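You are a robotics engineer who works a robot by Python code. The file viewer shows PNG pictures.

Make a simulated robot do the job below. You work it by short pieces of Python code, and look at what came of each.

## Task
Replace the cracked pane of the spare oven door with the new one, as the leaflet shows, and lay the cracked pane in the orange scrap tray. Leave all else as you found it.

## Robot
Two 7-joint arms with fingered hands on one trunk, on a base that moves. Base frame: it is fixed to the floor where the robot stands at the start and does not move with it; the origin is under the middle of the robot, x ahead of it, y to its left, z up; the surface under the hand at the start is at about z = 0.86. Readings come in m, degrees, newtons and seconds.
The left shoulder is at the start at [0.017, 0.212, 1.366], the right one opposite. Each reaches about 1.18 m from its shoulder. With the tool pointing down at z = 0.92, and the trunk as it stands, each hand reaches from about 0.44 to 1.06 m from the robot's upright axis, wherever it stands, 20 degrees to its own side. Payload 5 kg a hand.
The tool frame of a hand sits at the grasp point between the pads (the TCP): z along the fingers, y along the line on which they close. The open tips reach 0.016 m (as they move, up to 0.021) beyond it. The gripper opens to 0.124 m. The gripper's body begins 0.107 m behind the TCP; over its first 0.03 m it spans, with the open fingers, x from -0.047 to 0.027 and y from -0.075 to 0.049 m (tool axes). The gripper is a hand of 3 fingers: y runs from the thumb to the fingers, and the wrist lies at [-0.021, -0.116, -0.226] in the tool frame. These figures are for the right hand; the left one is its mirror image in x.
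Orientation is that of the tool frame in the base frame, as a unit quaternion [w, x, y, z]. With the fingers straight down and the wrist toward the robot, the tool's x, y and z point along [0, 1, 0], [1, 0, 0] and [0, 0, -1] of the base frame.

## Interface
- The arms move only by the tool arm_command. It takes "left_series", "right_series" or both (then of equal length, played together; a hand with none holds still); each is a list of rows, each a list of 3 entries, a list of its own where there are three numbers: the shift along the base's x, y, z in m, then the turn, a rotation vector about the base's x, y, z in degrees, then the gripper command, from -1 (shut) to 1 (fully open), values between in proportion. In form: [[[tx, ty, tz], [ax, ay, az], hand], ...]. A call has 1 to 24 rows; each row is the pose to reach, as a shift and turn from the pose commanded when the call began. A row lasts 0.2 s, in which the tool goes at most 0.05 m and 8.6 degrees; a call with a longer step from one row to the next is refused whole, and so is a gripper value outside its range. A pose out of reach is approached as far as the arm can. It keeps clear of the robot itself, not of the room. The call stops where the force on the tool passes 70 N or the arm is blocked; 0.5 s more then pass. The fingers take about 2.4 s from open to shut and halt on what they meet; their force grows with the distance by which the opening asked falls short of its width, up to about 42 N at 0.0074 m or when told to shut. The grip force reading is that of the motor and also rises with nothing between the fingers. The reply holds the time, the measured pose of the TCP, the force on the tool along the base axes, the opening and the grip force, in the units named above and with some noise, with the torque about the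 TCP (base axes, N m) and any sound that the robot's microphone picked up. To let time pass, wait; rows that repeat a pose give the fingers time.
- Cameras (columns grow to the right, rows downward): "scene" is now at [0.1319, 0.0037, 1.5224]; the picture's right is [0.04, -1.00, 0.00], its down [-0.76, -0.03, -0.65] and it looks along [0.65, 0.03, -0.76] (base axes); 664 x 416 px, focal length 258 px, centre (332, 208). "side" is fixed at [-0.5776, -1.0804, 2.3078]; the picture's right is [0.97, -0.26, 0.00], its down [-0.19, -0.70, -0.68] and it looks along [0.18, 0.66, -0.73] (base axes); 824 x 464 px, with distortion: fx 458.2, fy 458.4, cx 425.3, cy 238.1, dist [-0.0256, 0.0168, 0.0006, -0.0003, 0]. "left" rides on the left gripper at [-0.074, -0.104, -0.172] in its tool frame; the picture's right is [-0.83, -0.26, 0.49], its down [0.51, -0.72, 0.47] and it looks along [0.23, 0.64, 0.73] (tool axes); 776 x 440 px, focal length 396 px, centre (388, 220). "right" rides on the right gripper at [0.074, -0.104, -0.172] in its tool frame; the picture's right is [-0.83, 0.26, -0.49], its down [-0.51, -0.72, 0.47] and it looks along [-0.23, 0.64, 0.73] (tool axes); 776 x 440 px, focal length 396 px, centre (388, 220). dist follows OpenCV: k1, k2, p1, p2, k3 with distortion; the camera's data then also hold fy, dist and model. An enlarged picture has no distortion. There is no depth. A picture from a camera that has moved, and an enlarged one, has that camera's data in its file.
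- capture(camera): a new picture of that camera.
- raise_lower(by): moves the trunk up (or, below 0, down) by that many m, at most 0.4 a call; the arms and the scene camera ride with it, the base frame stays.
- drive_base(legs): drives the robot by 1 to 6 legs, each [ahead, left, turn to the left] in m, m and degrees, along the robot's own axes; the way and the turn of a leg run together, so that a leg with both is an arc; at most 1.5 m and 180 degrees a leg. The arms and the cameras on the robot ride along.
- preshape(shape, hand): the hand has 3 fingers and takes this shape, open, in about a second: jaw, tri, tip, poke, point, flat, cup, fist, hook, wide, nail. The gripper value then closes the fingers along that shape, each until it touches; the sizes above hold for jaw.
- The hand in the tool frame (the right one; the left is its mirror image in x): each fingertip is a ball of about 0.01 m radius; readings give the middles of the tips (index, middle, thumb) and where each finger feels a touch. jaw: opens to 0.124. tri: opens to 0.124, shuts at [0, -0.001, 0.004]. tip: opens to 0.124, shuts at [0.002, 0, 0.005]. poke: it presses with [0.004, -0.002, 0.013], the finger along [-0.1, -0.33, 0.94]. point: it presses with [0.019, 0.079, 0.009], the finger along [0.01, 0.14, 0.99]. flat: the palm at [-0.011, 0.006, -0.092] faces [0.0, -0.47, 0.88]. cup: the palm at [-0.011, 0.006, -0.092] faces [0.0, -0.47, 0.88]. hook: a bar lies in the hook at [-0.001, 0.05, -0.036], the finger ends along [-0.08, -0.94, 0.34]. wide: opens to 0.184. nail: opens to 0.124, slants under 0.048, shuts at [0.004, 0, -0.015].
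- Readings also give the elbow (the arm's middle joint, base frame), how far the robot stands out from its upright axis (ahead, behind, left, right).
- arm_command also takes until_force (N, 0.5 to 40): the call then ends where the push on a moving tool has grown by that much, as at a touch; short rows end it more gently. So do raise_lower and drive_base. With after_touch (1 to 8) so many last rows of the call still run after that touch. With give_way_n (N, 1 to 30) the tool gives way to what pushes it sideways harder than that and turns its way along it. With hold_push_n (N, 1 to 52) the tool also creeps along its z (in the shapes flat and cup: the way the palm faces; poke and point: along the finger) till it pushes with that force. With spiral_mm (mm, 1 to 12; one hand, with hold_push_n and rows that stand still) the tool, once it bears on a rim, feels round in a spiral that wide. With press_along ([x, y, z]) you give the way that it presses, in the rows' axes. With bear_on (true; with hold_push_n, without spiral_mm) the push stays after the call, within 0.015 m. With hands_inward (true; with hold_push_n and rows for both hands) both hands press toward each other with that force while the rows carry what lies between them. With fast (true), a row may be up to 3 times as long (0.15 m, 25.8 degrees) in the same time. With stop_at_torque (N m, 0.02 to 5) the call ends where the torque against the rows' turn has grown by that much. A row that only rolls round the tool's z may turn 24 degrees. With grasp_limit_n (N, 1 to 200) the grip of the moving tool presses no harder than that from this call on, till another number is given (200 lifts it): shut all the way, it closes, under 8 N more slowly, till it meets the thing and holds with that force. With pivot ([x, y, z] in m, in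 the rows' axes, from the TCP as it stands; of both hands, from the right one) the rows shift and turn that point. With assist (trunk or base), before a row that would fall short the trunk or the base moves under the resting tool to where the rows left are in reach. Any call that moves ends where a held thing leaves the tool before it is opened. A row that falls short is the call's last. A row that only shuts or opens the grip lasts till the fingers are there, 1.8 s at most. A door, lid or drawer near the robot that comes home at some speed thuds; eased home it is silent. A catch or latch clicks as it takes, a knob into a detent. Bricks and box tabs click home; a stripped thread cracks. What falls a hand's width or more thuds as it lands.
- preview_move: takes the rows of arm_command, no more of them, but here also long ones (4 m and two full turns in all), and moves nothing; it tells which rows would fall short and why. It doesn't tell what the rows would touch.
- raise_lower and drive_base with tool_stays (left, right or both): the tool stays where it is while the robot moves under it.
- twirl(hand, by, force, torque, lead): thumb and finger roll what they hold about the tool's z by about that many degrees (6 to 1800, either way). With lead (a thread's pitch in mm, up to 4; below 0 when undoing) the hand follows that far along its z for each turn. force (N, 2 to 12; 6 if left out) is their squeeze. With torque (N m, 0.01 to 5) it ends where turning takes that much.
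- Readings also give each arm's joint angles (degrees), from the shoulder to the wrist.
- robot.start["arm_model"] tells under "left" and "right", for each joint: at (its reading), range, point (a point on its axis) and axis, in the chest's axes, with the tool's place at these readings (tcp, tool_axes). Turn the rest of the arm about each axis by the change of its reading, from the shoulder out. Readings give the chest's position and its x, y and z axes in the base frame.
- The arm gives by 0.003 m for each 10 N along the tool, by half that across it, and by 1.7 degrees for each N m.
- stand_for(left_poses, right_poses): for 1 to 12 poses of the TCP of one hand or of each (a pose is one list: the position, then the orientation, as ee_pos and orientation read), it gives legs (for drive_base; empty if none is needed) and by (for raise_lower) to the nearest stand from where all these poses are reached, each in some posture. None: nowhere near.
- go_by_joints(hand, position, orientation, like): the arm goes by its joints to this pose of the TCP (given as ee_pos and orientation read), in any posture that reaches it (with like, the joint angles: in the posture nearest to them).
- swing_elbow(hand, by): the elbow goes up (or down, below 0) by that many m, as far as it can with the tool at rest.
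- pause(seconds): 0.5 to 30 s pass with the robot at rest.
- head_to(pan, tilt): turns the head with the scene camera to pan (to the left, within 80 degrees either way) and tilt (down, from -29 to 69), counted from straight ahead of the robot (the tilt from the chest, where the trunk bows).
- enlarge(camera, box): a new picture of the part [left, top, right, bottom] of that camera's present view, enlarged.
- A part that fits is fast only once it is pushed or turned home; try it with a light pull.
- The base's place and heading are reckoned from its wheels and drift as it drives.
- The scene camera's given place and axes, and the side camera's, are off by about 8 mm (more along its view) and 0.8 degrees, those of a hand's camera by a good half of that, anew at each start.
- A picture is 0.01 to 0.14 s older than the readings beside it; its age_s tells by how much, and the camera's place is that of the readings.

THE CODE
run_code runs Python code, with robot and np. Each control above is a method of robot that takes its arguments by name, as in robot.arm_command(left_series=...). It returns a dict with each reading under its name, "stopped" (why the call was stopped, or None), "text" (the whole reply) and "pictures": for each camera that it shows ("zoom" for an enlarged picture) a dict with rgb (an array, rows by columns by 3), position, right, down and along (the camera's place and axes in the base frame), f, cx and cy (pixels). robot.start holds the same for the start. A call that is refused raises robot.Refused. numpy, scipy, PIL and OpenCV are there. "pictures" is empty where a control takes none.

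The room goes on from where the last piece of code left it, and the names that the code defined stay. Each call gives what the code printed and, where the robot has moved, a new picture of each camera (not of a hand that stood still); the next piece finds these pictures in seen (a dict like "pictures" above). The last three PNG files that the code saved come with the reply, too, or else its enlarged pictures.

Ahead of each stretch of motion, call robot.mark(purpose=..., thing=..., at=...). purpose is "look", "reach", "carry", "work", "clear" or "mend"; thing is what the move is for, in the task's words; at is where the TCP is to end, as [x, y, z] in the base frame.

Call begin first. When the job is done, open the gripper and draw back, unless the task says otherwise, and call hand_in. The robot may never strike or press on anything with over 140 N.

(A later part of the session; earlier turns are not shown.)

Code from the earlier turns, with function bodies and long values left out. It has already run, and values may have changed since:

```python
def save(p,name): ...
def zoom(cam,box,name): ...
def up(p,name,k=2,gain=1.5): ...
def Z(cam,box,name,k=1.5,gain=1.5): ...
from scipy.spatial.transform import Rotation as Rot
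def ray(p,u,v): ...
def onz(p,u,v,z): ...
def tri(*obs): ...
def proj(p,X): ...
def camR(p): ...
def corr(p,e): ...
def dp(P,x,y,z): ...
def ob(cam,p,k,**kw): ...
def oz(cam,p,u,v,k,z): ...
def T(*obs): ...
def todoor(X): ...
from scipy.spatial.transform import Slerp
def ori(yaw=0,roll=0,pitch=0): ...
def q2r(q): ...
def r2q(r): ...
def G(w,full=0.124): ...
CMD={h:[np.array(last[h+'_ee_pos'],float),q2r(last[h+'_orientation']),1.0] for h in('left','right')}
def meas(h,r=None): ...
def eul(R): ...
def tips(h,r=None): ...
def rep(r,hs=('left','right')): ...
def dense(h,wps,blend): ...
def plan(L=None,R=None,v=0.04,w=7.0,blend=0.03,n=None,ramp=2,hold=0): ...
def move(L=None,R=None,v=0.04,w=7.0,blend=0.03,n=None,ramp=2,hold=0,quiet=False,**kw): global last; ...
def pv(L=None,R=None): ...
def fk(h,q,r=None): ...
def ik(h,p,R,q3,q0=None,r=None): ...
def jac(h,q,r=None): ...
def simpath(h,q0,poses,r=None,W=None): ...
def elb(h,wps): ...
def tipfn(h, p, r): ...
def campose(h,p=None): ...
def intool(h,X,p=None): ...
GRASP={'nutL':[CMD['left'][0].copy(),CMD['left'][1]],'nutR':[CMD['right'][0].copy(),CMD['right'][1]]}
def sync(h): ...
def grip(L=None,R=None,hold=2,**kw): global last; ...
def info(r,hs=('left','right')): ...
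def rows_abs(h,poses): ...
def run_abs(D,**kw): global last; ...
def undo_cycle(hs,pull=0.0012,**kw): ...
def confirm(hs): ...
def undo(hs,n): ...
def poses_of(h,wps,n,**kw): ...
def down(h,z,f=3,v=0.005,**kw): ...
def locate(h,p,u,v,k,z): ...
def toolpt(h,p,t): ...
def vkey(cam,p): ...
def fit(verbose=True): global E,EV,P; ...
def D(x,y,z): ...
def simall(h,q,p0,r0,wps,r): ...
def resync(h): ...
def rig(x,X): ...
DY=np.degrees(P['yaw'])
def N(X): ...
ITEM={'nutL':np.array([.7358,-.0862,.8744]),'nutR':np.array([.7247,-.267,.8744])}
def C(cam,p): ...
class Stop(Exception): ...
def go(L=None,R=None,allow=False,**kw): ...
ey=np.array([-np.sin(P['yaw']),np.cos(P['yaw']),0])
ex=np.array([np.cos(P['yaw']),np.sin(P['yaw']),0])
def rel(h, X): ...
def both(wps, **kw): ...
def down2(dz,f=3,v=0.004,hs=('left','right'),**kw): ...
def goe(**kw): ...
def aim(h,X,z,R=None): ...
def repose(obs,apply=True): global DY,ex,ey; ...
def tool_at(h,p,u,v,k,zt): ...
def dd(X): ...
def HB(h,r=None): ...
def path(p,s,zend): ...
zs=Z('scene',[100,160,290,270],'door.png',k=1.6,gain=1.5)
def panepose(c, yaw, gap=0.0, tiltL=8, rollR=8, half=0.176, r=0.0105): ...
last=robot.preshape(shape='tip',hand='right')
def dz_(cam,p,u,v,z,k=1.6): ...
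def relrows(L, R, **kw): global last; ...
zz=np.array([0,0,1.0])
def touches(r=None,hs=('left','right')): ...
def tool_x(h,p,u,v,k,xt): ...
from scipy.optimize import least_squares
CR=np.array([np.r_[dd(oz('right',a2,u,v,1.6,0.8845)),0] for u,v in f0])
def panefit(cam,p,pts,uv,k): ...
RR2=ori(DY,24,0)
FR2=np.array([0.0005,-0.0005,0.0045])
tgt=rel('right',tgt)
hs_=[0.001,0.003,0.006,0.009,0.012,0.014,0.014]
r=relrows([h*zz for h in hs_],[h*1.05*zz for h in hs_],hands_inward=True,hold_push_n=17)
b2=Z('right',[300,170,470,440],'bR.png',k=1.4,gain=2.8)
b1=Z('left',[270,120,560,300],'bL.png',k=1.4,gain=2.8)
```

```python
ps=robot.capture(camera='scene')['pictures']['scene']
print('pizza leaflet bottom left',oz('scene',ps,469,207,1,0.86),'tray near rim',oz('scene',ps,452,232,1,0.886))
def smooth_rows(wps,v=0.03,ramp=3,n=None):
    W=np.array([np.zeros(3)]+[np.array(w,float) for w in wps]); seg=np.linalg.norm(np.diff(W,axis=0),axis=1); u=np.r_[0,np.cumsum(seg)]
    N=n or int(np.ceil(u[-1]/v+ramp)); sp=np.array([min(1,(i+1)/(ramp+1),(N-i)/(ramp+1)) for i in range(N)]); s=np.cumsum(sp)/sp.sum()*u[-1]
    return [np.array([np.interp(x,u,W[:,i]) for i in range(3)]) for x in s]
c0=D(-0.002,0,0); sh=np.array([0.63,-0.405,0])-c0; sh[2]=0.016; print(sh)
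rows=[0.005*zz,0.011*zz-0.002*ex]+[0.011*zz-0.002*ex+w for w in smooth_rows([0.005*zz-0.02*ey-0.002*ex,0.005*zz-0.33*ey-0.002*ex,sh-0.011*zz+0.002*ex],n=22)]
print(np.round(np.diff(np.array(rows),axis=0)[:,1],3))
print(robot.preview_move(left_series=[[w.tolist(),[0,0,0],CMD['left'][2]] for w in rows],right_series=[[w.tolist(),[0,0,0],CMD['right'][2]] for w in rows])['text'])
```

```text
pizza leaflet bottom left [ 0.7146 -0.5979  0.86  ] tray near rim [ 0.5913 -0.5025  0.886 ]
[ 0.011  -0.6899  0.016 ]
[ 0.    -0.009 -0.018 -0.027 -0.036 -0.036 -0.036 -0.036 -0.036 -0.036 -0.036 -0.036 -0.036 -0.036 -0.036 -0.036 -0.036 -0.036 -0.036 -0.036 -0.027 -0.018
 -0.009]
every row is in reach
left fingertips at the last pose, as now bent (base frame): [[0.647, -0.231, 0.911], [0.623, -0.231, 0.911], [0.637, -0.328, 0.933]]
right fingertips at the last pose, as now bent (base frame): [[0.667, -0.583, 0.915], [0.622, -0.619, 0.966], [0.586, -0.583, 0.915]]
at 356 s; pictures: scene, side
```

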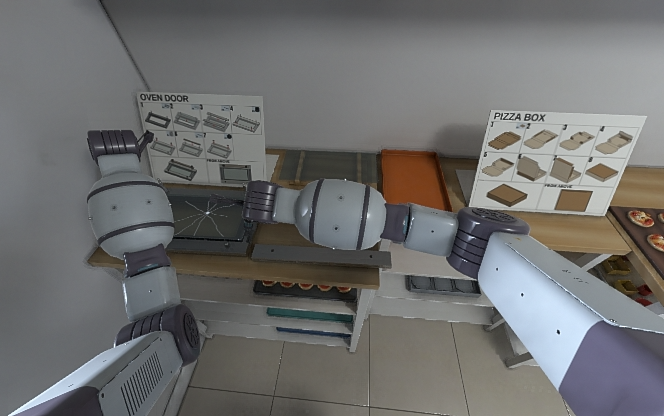

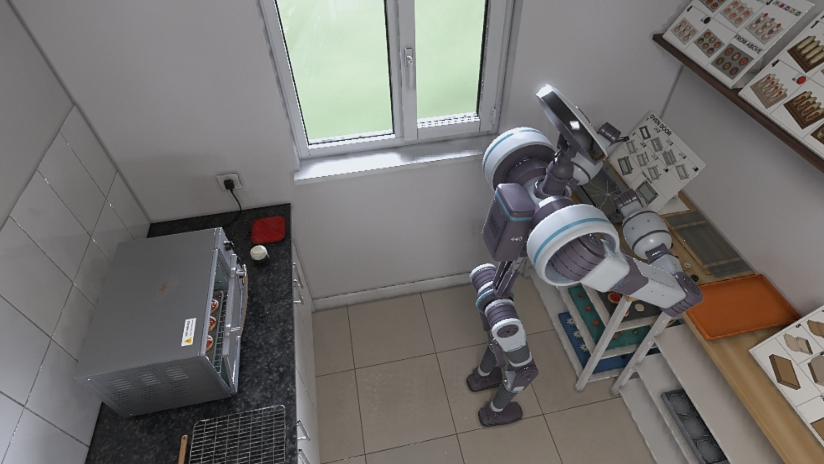

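```python
robot.mark(purpose='carry',thing='cracked pane',at=(meas('right')[0]+sh).tolist())
w0=0.011*zz-0.002*ex
rows=[0.005*zz,w0]+[w0+w for w in smooth_rows([0.005*zz-0.015*ey-0.002*ex,0.005*zz-0.38*ey-0.002*ex],n=20,ramp=3)]
r=relrows(rows,rows,hands_inward=True,hold_push_n=19); info(r); touches(); done1=rows[-1]
print(r['left_joint angles'],r['right_joint angles'],r['stands out'])
```

```text
left [ 0.6147 -0.0278  0.9236] [89.08 -0.32 11.91] F [0.4, 0.5, 0.2] T [0.0, 0.01, -0.01] w 0.0799 gf 0.1 idx [-0.0087  0.0491  0.0057] th [ 0.     -0.0507  0.0039] elb [ 0.2  -0.13  0.96]
  right [ 0.6052 -0.2121  0.9192] [-1.06 23.98  0.11] F [0.4, -0.2, 0.0] T [0.02, 0.0, 0.0] w 0.0594 gf 0.0 idx [-0.0001  0.0388  0.0049] th [ 0.0007 -0.0404  0.0043] elb [ 0.29 -0.72  1.14]
[29.7, -19.5, 1.3, 104.6, -50.4, -116.2, 68.1] [59.4, 46.4, -74.8, 117.3, 27.7, -57.6, 86.1] [0.701, 0.26, 0.296, 0.619]
at 361 s; pictures: scene, right, left, side
```

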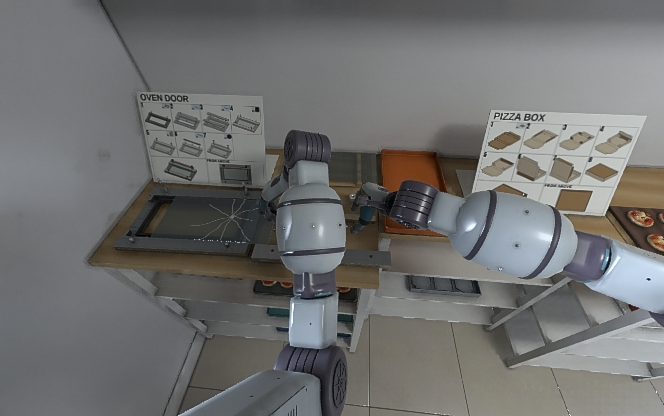

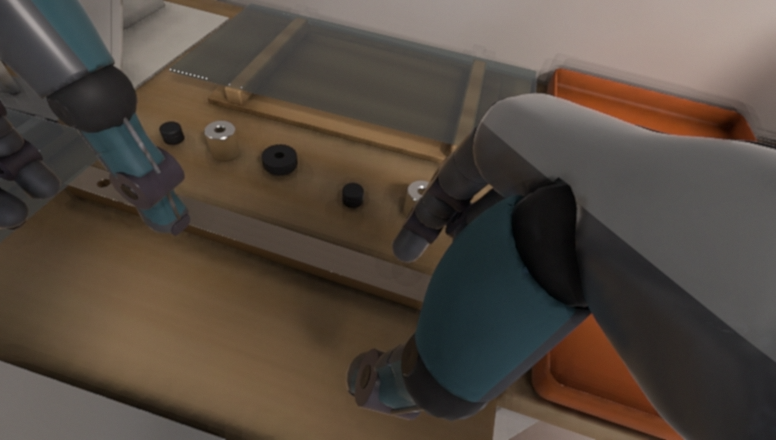

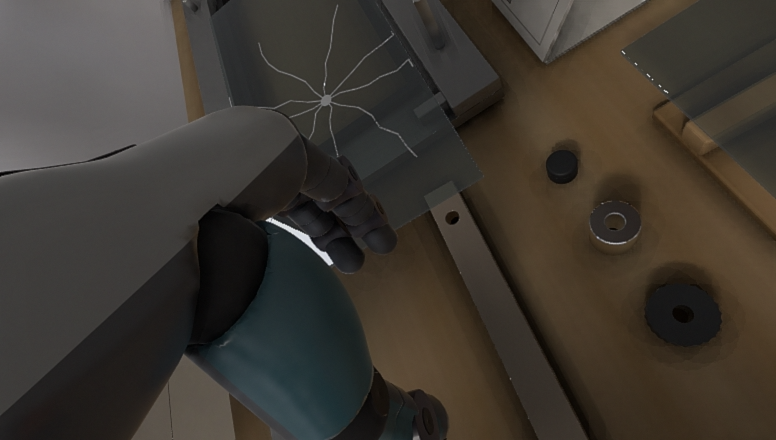

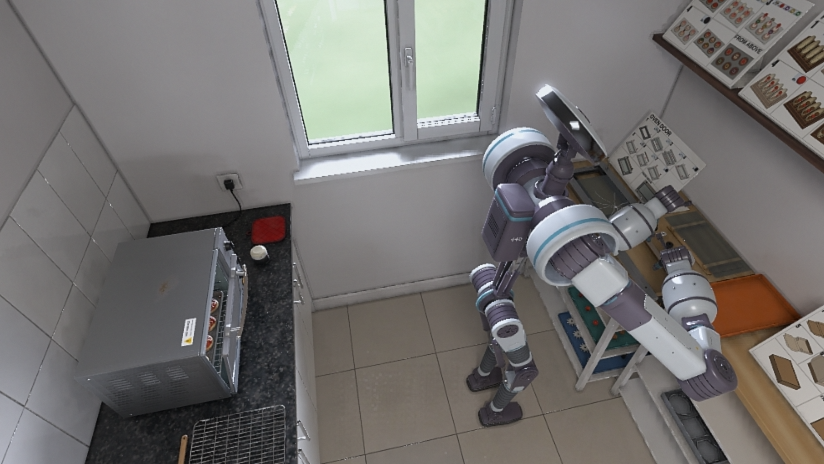

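```python
print(last['text'])
s1=Z('scene',[100,160,290,270],'s1.png',k=1.7,gain=1.6)
s2=Z('left',[160,0,540,260],'s2.png',k=1.6,gain=2.4)
s3=Z('scene',[205,170,295,262],'s3.png',k=1.7,gain=1.7)
```

```text
clock: 361.2
left_ee_pos: [0.6131, -0.0287, 0.9254]
left_orientation: [0.001, 0.008, 0.994, -0.105]
left_force: [0.4, 0.5, 0.2]
left_wrist_torque: [0.0, 0.01, -0.01]
left_grip_width: 0.0799
left_gripper_force: 0.1
left_shape: jaw
left_fingertips: [[-0.0087, 0.0491, 0.0057], [0.0161, 0.049, 0.0055], [0.0, -0.0507, 0.0039]]
left_joint angles: [29.7, -19.5, 1.3, 104.6, -50.4, -116.2, 68.1]
left_elbow: [0.204, -0.1298, 0.9576]
right_ee_pos: [0.6068, -0.2126, 0.9205]
right_orientation: [-0.146, 0.698, 0.686, 0.147]
right_force: [0.4, -0.2, 0.0]
right_wrist_torque: [0.02, 0.0, 0.0]
right_grip_width: 0.0594
right_gripper_force: 0.0
right_shape: tip
right_fingertips: [[-0.0001, 0.0388, 0.0049], [-0.0141, -0.0038, -0.0563], [0.0007, -0.0404, 0.0043]]
right_joint angles: [59.4, 46.4, -74.8, 117.3, 27.7, -57.6, 86.1]
right_elbow: [0.2896, -0.7162, 1.1434]
left joints allow a turn about the tool's z of: [310.0, 0.0]
right joints allow a turn about the tool's z of: [110.0, -50.0]
trunk travel left (down, up): [-0.551, 0.012]
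robot x, y, heading: [0.0033, -0.1825, -0.0]
stands out: [0.701, 0.26, 0.296, 0.619]
chest position: [-0.0043, -0.181, 1.3718]
chest axes: [[0.9854, -0.0023, -0.17], [0.0023, 1.0, 0.0], [0.17, -0.0004, 0.9854]]
head pan, tilt: [2.5, 49.5]
stops so far: 1
at 361 s; pictures: s1.png, s2.png, s3.png
```

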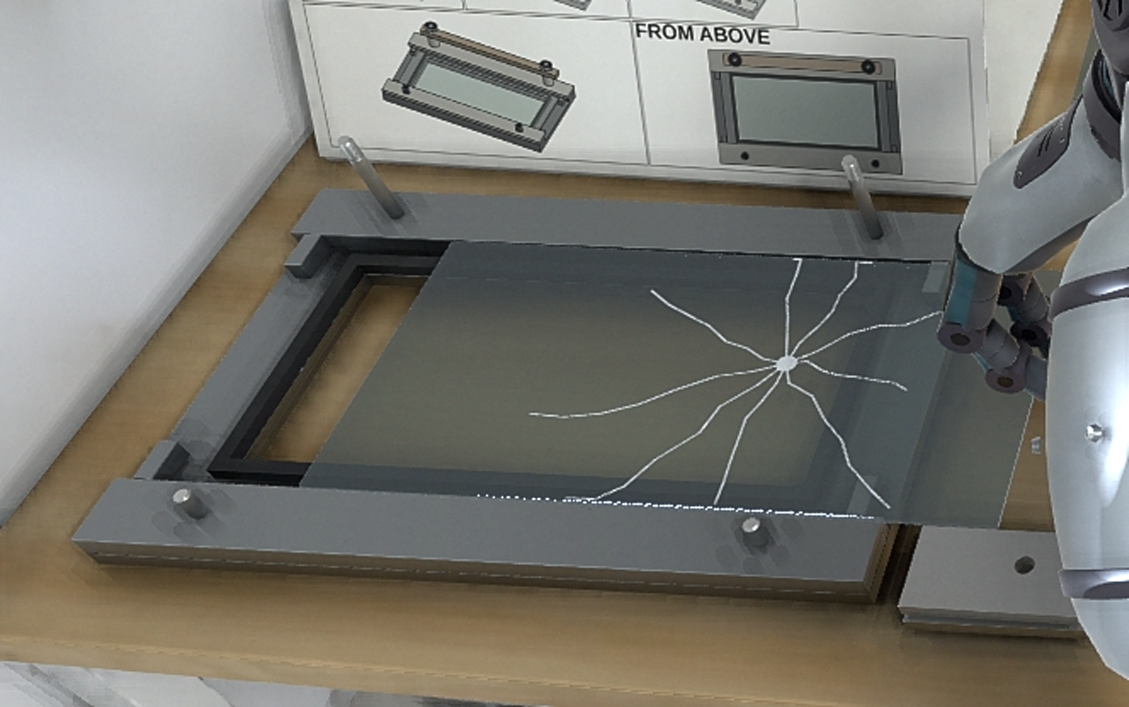

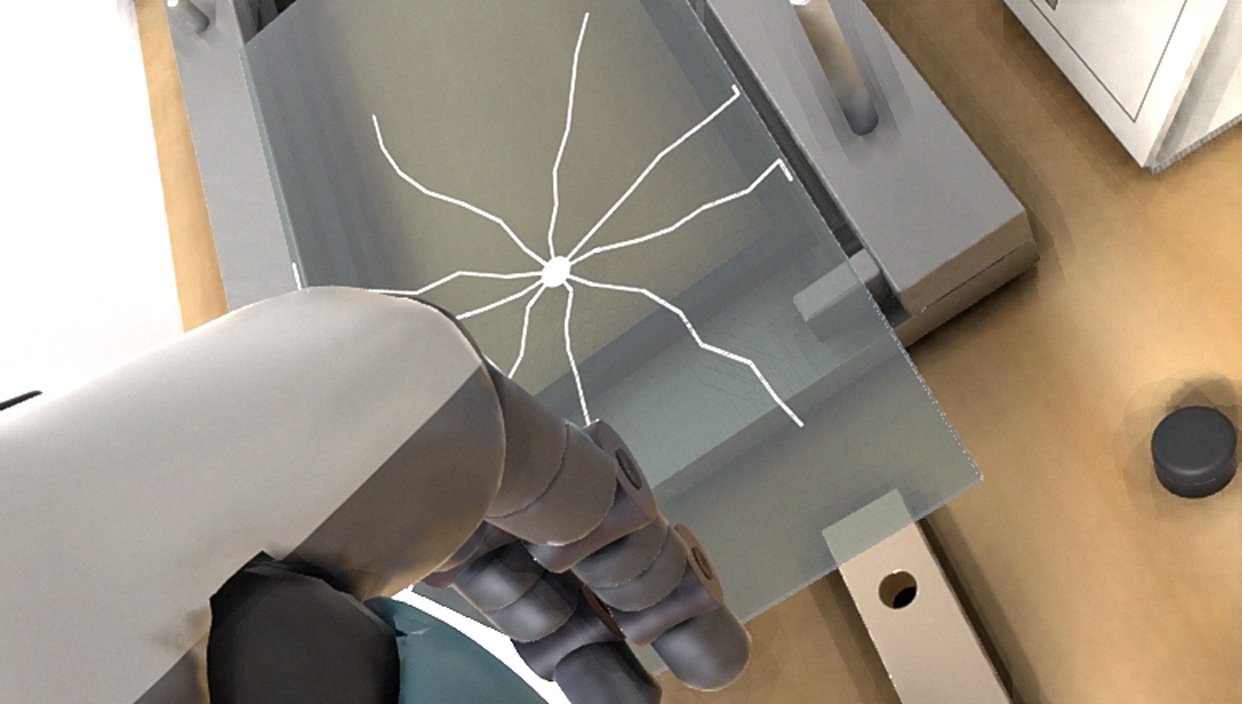

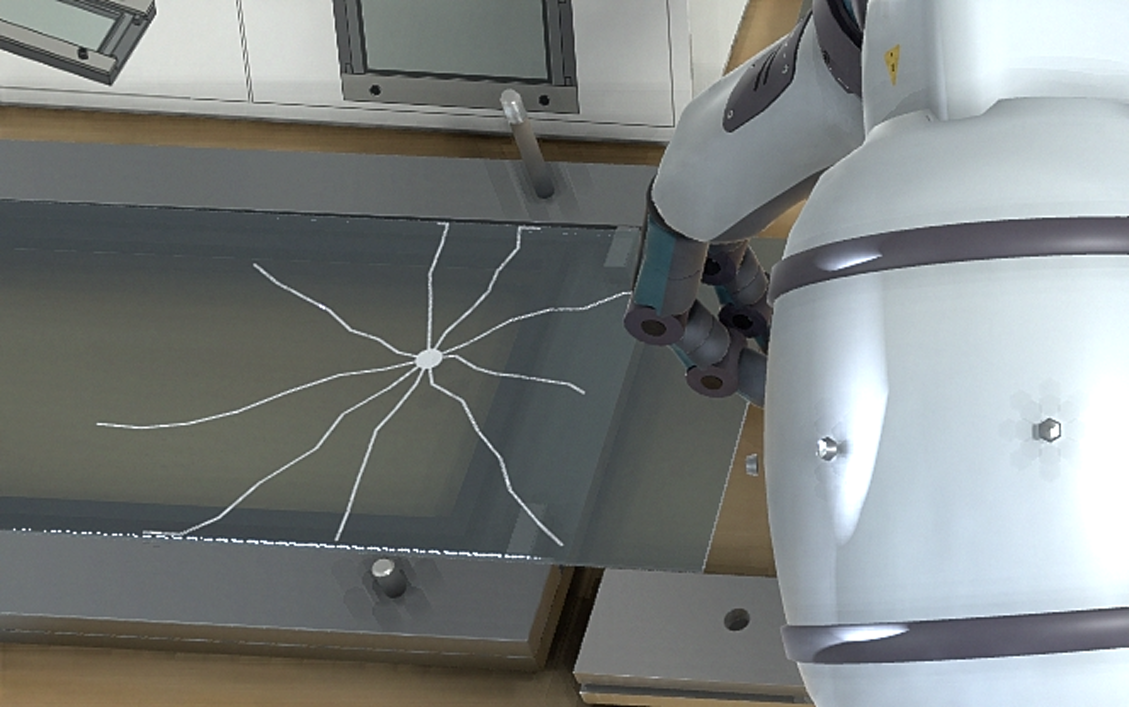

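```python
PA,PB=0.176,0.0815
cc=np.array([0.077-PB,-0.1757+PA,0]); CRp=CR-cc   # crack features about the pane's middle
obsL=[(CRp[0],(555,271)),(CRp[4],(642,290)),(CRp[5],(702,344)),(CRp[6],(750,362)),(CRp[1],(802,425)),([PB,-PA,0],(983,478)),([-PB,PA,0],(243,48))]
obsS=[(CRp[0],(787,363)),(CRp[2],(907,389)),(CRp[3],(888,507)),([PB,PA,0],(453,240)),([-PB,PA,0],(298,487)),([-PB,-PA,0],(999,528))]
def fit2(obs):
    def res(x):
        Rp=Rot.from_euler('ZXY',x[3:],degrees=True); out=[]
        for cam,p,k,o in obs:
            pc=C(cam,p)
            for q,uv in o:
                w=Rp.apply(q)+x[:3]; out+=list((proj(pc,w)*k-uv)/k/pc['f']*np.linalg.norm(w-pc['position'])*1000)
        return np.array(out)
    s=least_squares(res,np.r_[0.61,0.21,0.889,0,0,0],x_scale=[.001]*3+[.3]*3); return s.x.round(4),np.sqrt(np.mean(s.fun**2)).round(2)
print(fit2([('left',s2,1.6,obsL)])); print(fit2([('scene',s1,1.7,obsS)])); xP,e=fit2([('left',s2,1.6,obsL),('scene',s1,1.7,obsS)]); print(xP,e,dd(xP[:3]))
for nm,uv,z in [('studL foot',(397,211),0.885),('studR foot',(876,232),0.885),('pinL top',(182,496),0.899),('pinR top',(752,525),0.899),('NL rail',(72,540),0.885),('FL rail',(321,189),0.885),('seal in FL',(360,266),0.88),('seal out FL',(349,253),0.88),('window FL',(371,278),0.872),('window NL',(250,455),0.872)]:
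    print(nm,dz_('scene',s1,*uv,z,1.7))
print('before: studL',dz_('scene',zs,372,198,0.885),'studR',dz_('scene',zs,822,218,0.885),'pinL',dz_('scene',zs,170,467,0.899))
for xt in (-0.0185,-0.020): print('left idx DIP,PIP',tool_x('left',b1,421,295,1.4,xt),tool_x('left',b1,327,175,1.4,xt))
```

```text
(array([ 0.6175,  0.2027,  0.8937, -1.4928, -4.2893,  5.2892]), np.float64(0.39))
(array([ 0.608 ,  0.2026,  0.8949, -2.6028, -1.9943, -1.6015]), np.float64(1.22))
[ 0.6155  0.2087  0.8865 -1.6356 -0.6277 -1.1901] 1.95 [-0.004  -0.0763]
studL foot [0.1001 0.1387]
studR foot [ 0.1002 -0.1411]
pinL top [-0.1043  0.1373]
pinR top [-0.1034 -0.1426]
NL rail [-0.1235  0.1898]
FL rail [0.1148 0.1917]
seal in FL [0.0617 0.1438]
seal out FL [0.071  0.1549]
window FL [0.06   0.1407]
window NL [-0.0616  0.1432]
before: studL [0.1007 0.1391] studR [ 0.1006 -0.1401] pinL [-0.1039  0.1369]
left idx DIP,PIP [-0.0185  0.0608 -0.0083] [-0.0185  0.071  -0.0331]
left idx DIP,PIP [-0.02    0.0565 -0.0128] [-0.02    0.0665 -0.0369]
at 361 s; pictures: none, as the robot has not moved
```

```python
for z in (0.885,0.889):
    print(z,'scene FL',dz_('scene',s1,453,240,z,1.7),'NL',dz_('scene',s1,298,487,z,1.7),'NR',dz_('scene',s1,999,528,z,1.7),dz_('scene',s3,706,572,z,1.7),'far edge',dz_('scene',s3,630,228,z,1.7),'crack',dz_('scene',s3,428,358,z,1.7))
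    print('   left FR',dz_('left',s2,983,478,z),'R edge',dz_('left',s2,750,613,z),'NL',dz_('left',s2,243,48,z),'near edge',dz_('left',s2,303,285,z),'far edge',dz_('left',s2,690,0,z),'crack',dz_('left',s2,555,271,z))
print('left cam: stud foot',dz_('left',s2,862,122,0.885),'rail corner',dz_('left',s2,905,290,0.885),dz_('left',s2,1025,208,0.885),'handle hole',oz('left',s2,897,589,1.6,0.871),ITEM['hL'])
print('tri crack',T(('scene',s3,428,358,1.7),('left',s2,555,271,1.6)),'NL',T(('scene',s1,298,487,1.7),('left',s2,243,48,1.6)),'stud',T(('scene',s1,876,232,1.7),('left',s2,862,122,1.6)))
s4=Z('scene',[110,185,190,255],'s4.png',k=1.7,gain=1.9)
s5=Z('left',[170,0,290,70],'s5.png',k=1.4,gain=2.4)
```

```text
0.885 scene FL [0.0799 0.096 ] NL [-0.0872  0.0966] NR [-0.0892 -0.255 ] [-0.0893 -0.2559] far edge [ 0.0795 -0.1842] crack [ 0.0043 -0.1199]
   left FR [ 0.078  -0.2521] R edge [ 0.0147 -0.2512] NL [-0.0843  0.1004] near edge [-0.0847 -0.0475] far edge [ 0.0794 -0.0525] crack [ 0.0031 -0.116 ]
0.889 scene FL [0.0763 0.0925] NL [-0.0896  0.0929] NR [-0.0917 -0.2564] [-0.0918 -0.2572] far edge [ 0.076 -0.186] crack [ 0.0012 -0.1222]
   left FR [ 0.0779 -0.2542] R edge [ 0.0157 -0.2532] NL [-0.0815  0.0922] near edge [-0.0819 -0.0532] far edge [ 0.0792 -0.0581] crack [ 0.0044 -0.1204]
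left cam: stud foot [ 0.1007 -0.1388] rail corner [ 0.0861 -0.1949] [ 0.1204 -0.194 ] handle hole [0.6631 0.0251 0.871 ] [0.6632 0.0229 0.871 ]
tri crack (array([0.6222, 0.1649, 0.8872]), [0.0011, 0.0011]) NL (array([0.5381, 0.3861, 0.8839]), [0.0016, 0.0016]) stud (array([0.7184, 0.1421, 0.8859]), [0.0008, 0.0008])
at 361 s; pictures: s4.png, s5.png
```

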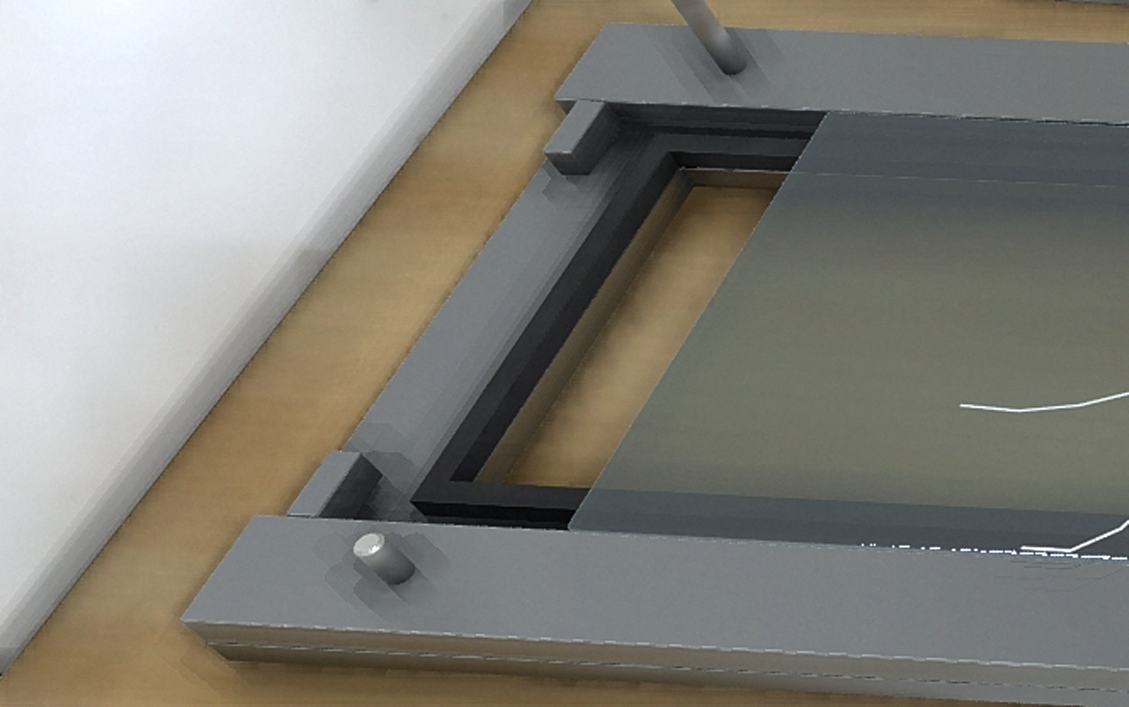

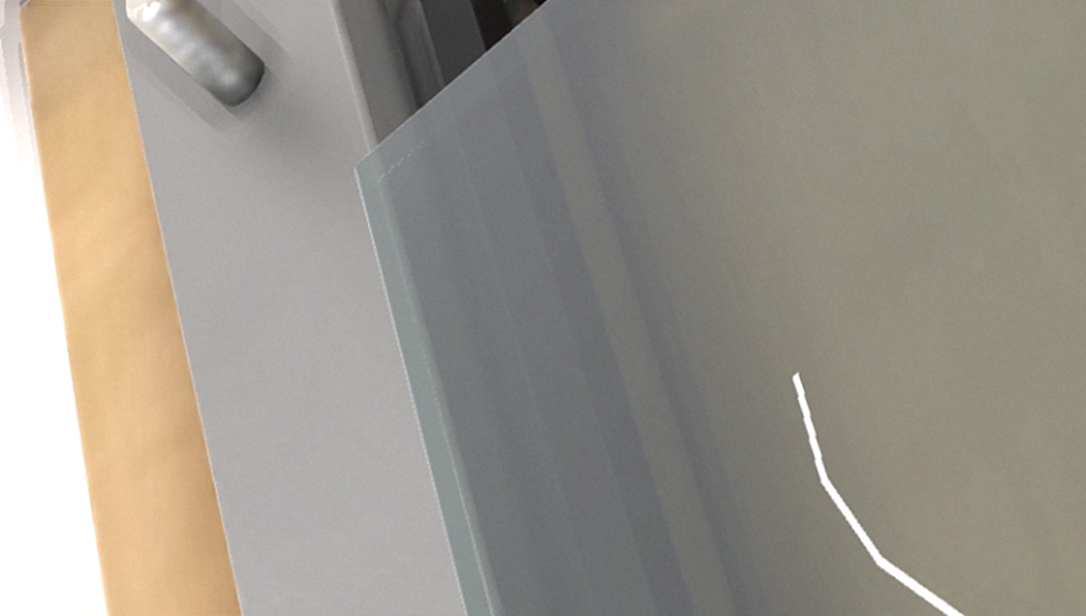

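```python
for h in ('left','right'): resync(h)
RL3=ori(DY+90,0,18); FL3=np.array([0.0037,0.0545,0.0048]); RR3=ori(DY,22,0); FR3=np.array([0.0003,-0.0005,0.0047])
def pp3(c,yaw,gl,gr,zl,zr):
    Rz=Rot.from_euler('z',yaw,degrees=True); RL=ori(yaw+90,0,18); RR=ori(yaw,22,0)
    a=np.array(c,float)+Rz.apply([0,PA+gl,0]); a[2]=zl; b=np.array(c,float)+Rz.apply([0,-PA-gr,0]); b[2]=zr
    return (a-RL.apply(FL3),RL),(b-RR.apply(FR3),RR)
cP=D(-0.003,-0.079,0)
seqs=[pp3(cP,DY,0.016,0.016,0.915,0.915),pp3(cP,DY,0.015,0.015,0.874,0.876),pp3(cP,DY,0.003,0.003,0.90,0.90),pp3([0.615,-0.1,0],DY,0.003,0.003,0.90,0.90),pp3([0.63,-0.405,0],DY,0.003,0.003,0.90,0.90),pp3([0.63,-0.405,0],DY,0.003,0.003,0.876,0.876)]
pv(L=[s[0] for s in seqs],R=[s[1] for s in seqs])
elb('left',[s[0] for s in seqs])
print('thumb centre z',(seqs[1][0][0]+RL3.apply([0,-0.0555,0.0037])))
```

```text
left hand would fall short: row 5, 6 (row 5: joint 2, 6 at its end (1 is at the shoulder); short by 0.216 m and 0.0 degrees; another posture of the arm reaches the last pose; with assist the robot looks for a place from which the rows are in reach)
left fingertips at the last pose, as now bent (base frame): [[0.645, -0.233, 0.878], [0.621, -0.232, 0.878], [0.635, -0.327, 0.91]]
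right fingertips at the last pose, as now bent (base frame): [[0.666, -0.585, 0.876], [0.623, -0.619, 0.929], [0.587, -0.584, 0.877]]
   left [  34.   -8.   16.  106.  -39. -115.   56.] elbow [ 0.24  -0.024  0.948] wrist [0.595 0.106 1.178]
   left [  39.    5.   29.   96.  -28. -111.   47.] elbow [0.278 0.093 0.972] wrist [0.601 0.308 1.187]
   left [  38.    5.   30.   94.  -28. -109.   47.] elbow [0.271 0.089 0.966] wrist [0.601 0.307 1.166]
   left [  37.    5.   30.   93.  -27. -107.   48.] elbow [0.264 0.086 0.961] wrist [0.601 0.307 1.146]
   left [  38.    4.   29.   95.  -28. -109.   48.] elbow [0.267 0.084 0.963] wrist [0.601 0.301 1.159]
   left [  38.    4.   29.   96.  -28. -110.   48.] elbow [0.271 0.082 0.965] wrist [0.601 0.295 1.172]
   left [  35.   -7.   20.  104.  -36. -114.   54.] elbow [ 0.248 -0.014  0.951] wrist [0.6   0.142 1.172]
   left [  32.  -17.   10.  105.  -44. -116.   63.] elbow [ 0.223 -0.105  0.957] wrist [ 0.599 -0.011  1.172]
   left [  31.  -27.    1.   99.  -50. -115.   74.] elbow [ 0.206 -0.184  0.984] wrist [ 0.607 -0.164  1.172]
   left [  33.  -36.   -5.   87.  -54. -113.   87.] elbow [ 0.201 -0.251  1.027] wrist [ 0.614 -0.316  1.172]
   left [  32.  -35.   -4.   86.  -53. -112.   88.] elbow [ 0.198 -0.249  1.024] wrist [ 0.614 -0.316  1.16 ]
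   left [  32.  -35.   -4.   85.  -53. -111.   88.] elbow [ 0.195 -0.248  1.021] wrist [ 0.614 -0.316  1.148]
thumb centre z [0.6219 0.2926 0.909 ]
at 361 s; pictures: scene, side
```

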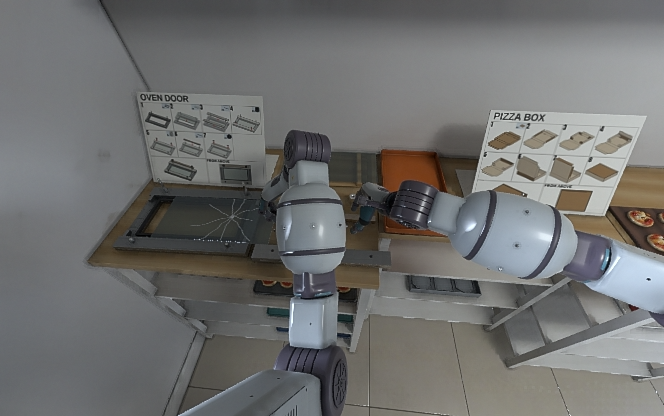

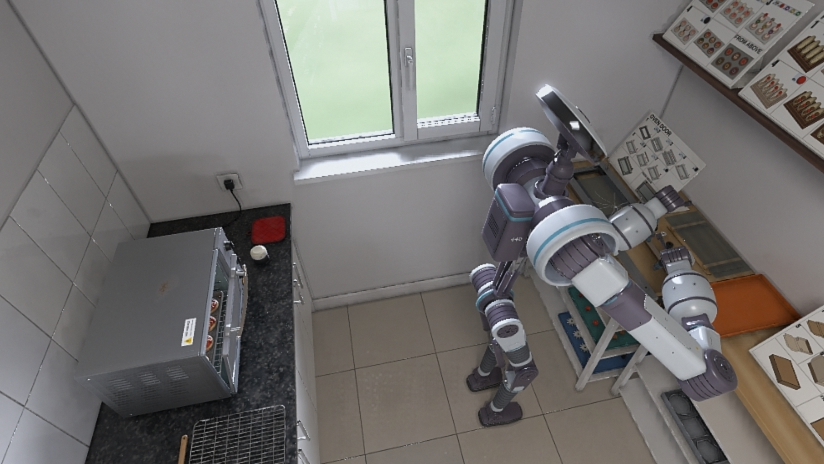

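```python
def pathposes(ws,n=8):
    out=[]
    for (p0,r0),(p1,r1) in zip(ws[:-1],ws[1:]):
        S=Slerp([0,1],Rot.concatenate([r0,r1])); out+=[(p0+(p1-p0)*t,S(t)) for t in np.linspace(0,1,n+1)[1:]]
    return out
Lp=[s[0] for s in seqs]
for q3 in (30,45,60,75,90):
    q,pts,c=ik('left',Lp[1][0],Lp[1][1],q3,q0=[45,10,q3,95,-10,-100,30]); o=simpath('left',q,pathposes(Lp[1:]))
    Q=np.array([x[0] for x in o]); print(q3,'start',q.round(0),'elbow',pts[3].round(3),'| end',Q[-1].round(0),o[-1][1][3].round(3),'min q2',Q[:,1].min().round(0),'min q6',Q[:,5].min().round(0))
for q3 in (-60,-40,-20,0,20,40,60,80,100):
    q,pts,c=ik('left',Lp[4][0],Lp[4][1],q3,q0=[45,-20,q3,95,-30,-100,70]); print('at tray',q3,q.round(0),pts[3].round(3),round(c,5))
for q3 in (-20,0,20,40,60,80,100):
    q,pts,c=ik('left',Lp[1][0],Lp[1][1],q3,q0=[45,10,q3,95,-10,-100,30]); print('at pick',q3,q.round(0),pts[3].round(3),round(c,5))
```

```text
30 start [  37.    5.   30.   93.  -27. -107.   48.] elbow [0.264 0.086 0.961] | end [  32.  -35.   -4.   85.  -53. -111.   88.] [ 0.195 -0.247  1.021] min q2 -36.0 min q6 -116.0
45 start [ 46.  -7.  45.  93. -44. -98.  35.] elbow [ 0.32  -0.003  0.999] | end [ 34. -50.  15.  85. -72. -97.  80.] [ 0.174 -0.332  1.097] min q2 -51.0 min q6 -102.0
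60 start [ 56. -15.  60.  93. -56. -88.  27.] elbow [ 0.37  -0.062  1.058] | end [ 45. -62.  39.  85. -86. -83.  78.] [ 0.177 -0.381  1.183] min q2 -63.0 min q6 -90.0
75 start [ 67. -19.  75.  93. -66. -77.  21.] elbow [ 0.412 -0.094  1.129] | end [ 60. -67.  63.  85. -95. -74.  78.] [ 0.19  -0.399  1.244] min q2 -68.0 min q6 -78.0
90 start [ 79. -21.  90.  93. -75. -66.  16.] elbow [ 0.446 -0.104  1.204] | end [  75.  -69.   84.   85. -102.  -67.   79.] [ 0.203 -0.404  1.287] min q2 -70.0 min q6 -69.0
at tray -60 [  60.    7.  -60.   87.   36. -123.  147.] [0.393 0.054 1.072] 0.0
at tray -40 [  46.   -4.  -40.   87.    5. -129.  126.] [ 0.321 -0.03   1.003] 0.0
at tray -20 [  37.  -21.  -20.   87.  -31. -124.  100.] [ 0.245 -0.153  0.989] 0.0
at tray 0 [  33.  -40.    0.   87.  -59. -110.   84.] [ 0.192 -0.276  1.044] 0.0
at tray 20 [ 37. -55.  20.  87. -77. -95.  78.] [ 0.175 -0.352  1.127] 0.0
at tray 40 [ 46. -63.  40.  87. -87. -84.  77.] [ 0.177 -0.387  1.196] 0.0
at tray 60 [ 60. -68.  60.  87. -95. -76.  77.] [ 0.186 -0.401  1.247] 0.0
at tray 80 [  74.  -70.   80.   87. -101.  -70.   78.] [ 0.196 -0.407  1.288] 0.0
at tray 100 [  89.  -70.  100.   87. -107.  -65.   79.] [ 0.209 -0.407  1.326] 0.0
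at pick -20 [  33.   51.  -20.   93.   36. -103.  101.] [0.169 0.395 1.096] 0.0
at pick 0 [  29.   35.    0.   93.   15. -111.   83.] [0.18  0.302 1.008] 0.0
at pick 20 [  33.   14.   20.   93.  -14. -111.   59.] [0.228 0.158 0.957] 0.0
at pick 40 [  43.   -4.   40.   93.  -39. -101.   39.] [0.301 0.024 0.983] 0.0
at pick 60 [ 56. -15.  60.  93. -56. -88.  27.] [ 0.37  -0.062  1.058] 0.0
at pick 80 [ 71. -20.  80.  93. -69. -73.  19.] [ 0.424 -0.1    1.153] 0.0
at pick 100 [ 87. -20. 100.  93. -81. -58.  15.] [ 0.464 -0.1    1.257] 0.0
at 361 s; pictures: none, as the robot has not moved
```

```python
FL4=np.array([-0.0003,-0.0005,0.0047])
def pp4(c,yaw,gl,gr,zl,zr,rl=-12,rr=22):
    Rz=Rot.from_euler('z',yaw,degrees=True); RL=ori(yaw,rl,0); RR=ori(yaw,rr,0)
    a=np.array(c,float)+Rz.apply([0,PA+gl,0]); a[2]=zl; b=np.array(c,float)+Rz.apply([0,-PA-gr,0]); b[2]=zr
    return (a-RL.apply(FL4),RL),(b-RR.apply(FR3),RR)
seqs=[pp4(cP,DY,0.015,0.016,0.905,0.905),pp4(cP,DY,0.014,0.014,0.875,0.876),pp4(cP,DY,0.006,0.004,0.90,0.90),pp4([0.615,-0.1,0],DY,0.006,0.004,0.90,0.90),pp4([0.63,-0.405,0],DY,0.006,0.004,0.90,0.90),pp4([0.63,-0.405,0],DY,0.006,0.004,0.876,0.876)]
L0=[(np.array([0.615,0.05,0.95]),ori(70,0,8)),(np.array([0.62,0.30,0.95]),ori(15,-5,0))]
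R0_=[(np.array([0.607,-0.17,0.93]),RR3),(np.array([0.61,-0.03,0.93]),RR3)]
pv(L=L0+[s[0] for s in seqs],R=R0_+[s[1] for s in seqs])
elb('left',L0+[s[0] for s in seqs])
```

```text
every row is in reach
left fingertips at the last pose, as now bent (base frame): [[0.683, -0.233, 0.878], [0.683, -0.209, 0.873], [0.583, -0.223, 0.877]]
right fingertips at the last pose, as now bent (base frame): [[0.666, -0.586, 0.876], [0.623, -0.62, 0.929], [0.587, -0.585, 0.877]]
   left [  29.  -15.    1.  108.  -46. -115.   58.] elbow [ 0.204 -0.092  0.945] wrist [ 0.579 -0.059  1.179]
   left [  29.  -10.    2.  111.  -41. -113.   49.] elbow [ 0.205 -0.054  0.936] wrist [ 0.566 -0.021  1.189]
   left [  25.    2.   12.  116.  -14. -101.   25.] elbow [0.176 0.055 0.917] wrist [0.522 0.135 1.182]
   left [ 23.  15.  24. 110.  18. -91.  -2.] elbow [0.153 0.171 0.931] wrist [0.498 0.31  1.173]
   left [ 24.  20.  29. 101.  30. -89. -12.] elbow [0.152 0.207 0.944] wrist [0.5   0.389 1.15 ]
   left [ 25.  24.  32.  90.  40. -88. -23.] elbow [0.16  0.244 0.964] wrist [0.506 0.468 1.126]
   left [ 25.  24.  32.  89.  40. -87. -24.] elbow [0.157 0.24  0.961] wrist [0.506 0.468 1.111]
   left [ 24.  23.  32.  88.  40. -86. -25.] elbow [0.154 0.236 0.958] wrist [0.506 0.467 1.096]
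   left [ 25.  23.  31.  90.  40. -87. -24.] elbow [0.156 0.237 0.959] wrist [0.506 0.463 1.108]
   left [ 25.  23.  31.  91.  40. -88. -23.] elbow [0.158 0.238 0.96 ] wrist [0.506 0.459 1.121]
   left [ 21.  14.  24. 106.  31. -89. -12.] elbow [0.139 0.157 0.922] wrist [0.505 0.306 1.121]
   left [ 19.   4.  13. 114.  20. -89.  -4.] elbow [0.127 0.073 0.904] wrist [0.505 0.153 1.121]
   left [ 19.  -5.   0. 115.   6. -87.   4.] elbow [ 0.126 -0.013  0.904] wrist [0.512 0.001 1.121]
   left [ 20. -14. -12. 110.  -8. -83.  11.] elbow [ 0.129 -0.096  0.92 ] wrist [ 0.52  -0.152  1.121]
   left [ 19. -14. -12. 109.  -8. -82.  11.] elbow [ 0.124 -0.094  0.918] wrist [ 0.52  -0.152  1.109]
   left [ 18. -14. -11. 108.  -8. -80.  11.] elbow [ 0.119 -0.092  0.916] wrist [ 0.52  -0.152  1.097]
at 361 s; pictures: scene, side
```

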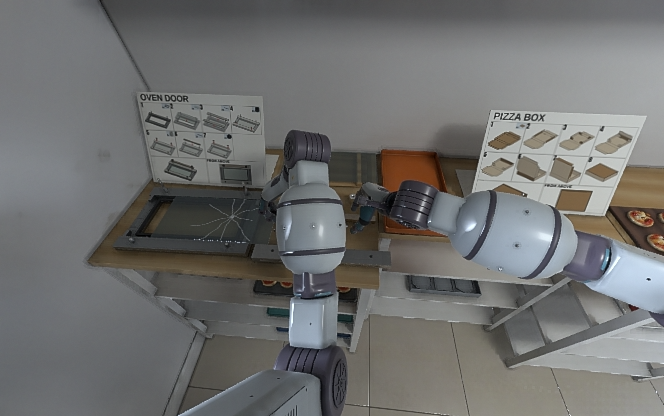

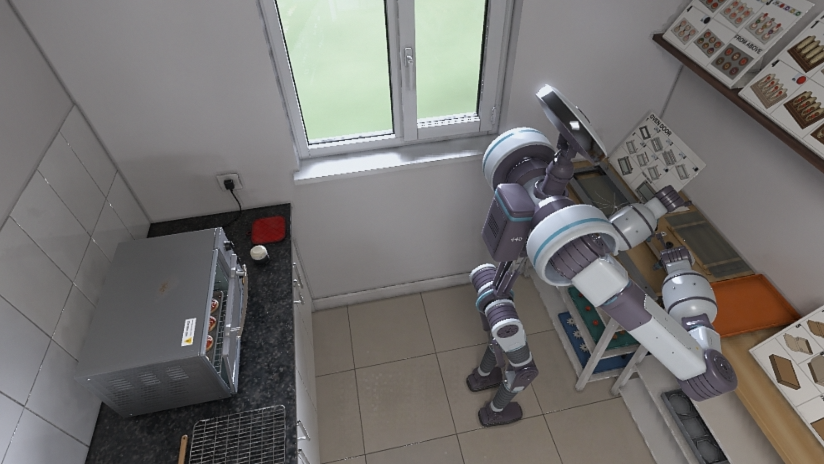

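```python
l,r_=pp4(cP,DY,0.015,0.016,0.905,0.905,rl=-9)
robot.mark(purpose='mend',thing='cracked pane',at=r_[0].tolist())
last=robot.preshape(shape='tip',hand='left'); CMD['left'][2]=1.0
r=goe(L=[(L0[0][0],L0[0][1],G(0.09)),(L0[1][0],L0[1][1],G(0.05)),(l[0]+[0,0,0.015],l[1],G(0.04)),(l[0],l[1],G(0.04))],
      R=[(R0_[0][0],RR3,G(0.055)),(R0_[1][0],RR3,G(0.04)),(r_[0]+[0,0,0.015],r_[1],G(0.034)),(r_[0],r_[1],G(0.034))],v=0.04,w=7)
print(r['stands out'])
for h in ('left','right'):
    pp,Rt=campose(h); print(h,[np.round(todoor(pp+Rt.apply(t)),4) for t in r[h+'_fingertips']],(pp+Rt.apply(r[h+'_fingertips'][0])).round(4))
d1=Z('left',[300,170,540,440],'dL.png',k=1.5,gain=2.6)
d2=Z('right',[230,170,470,440],'dR.png',k=1.5,gain=2.6)
```

```text
left [0.6205 0.3982 0.9092] [-1.27 -8.79  0.17] F [-0.9, 0.6, 0.4] T [0.03, -0.04, 0.0] w 0.0391 gf 0.2 idx [-0.001   0.0294  0.0058] th [ 0.0004 -0.0296  0.0042] elb [0.12 0.3  0.98]
  right [0.6134 0.0114 0.9098] [-1.15 22.29 -0.04] F [0.9, -0.8, -0.3] T [-0.02, 0.03, -0.01] w 0.0336 gf 0.1 idx [0.0004 0.0258 0.0055] th [ 0.0001 -0.0276  0.0044] elb [ 0.38 -0.52  1.09]
[0.68, 0.26, 0.698, 0.41]
left [array([0.0266, 0.1113, 0.9035]), array([-0.0077,  0.1353,  0.9637]), array([-0.0324,  0.1131,  0.9051])] [0.6498 0.3957 0.9035]
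right [array([ 0.0237, -0.2711,  0.9048]), array([-0.0072, -0.307 ,  0.9576]), array([-0.0297, -0.2718,  0.9057])] [0.6393 0.0134 0.9048]
at 366 s; pictures: scene, right, left, side, dL.png, dR.png
```

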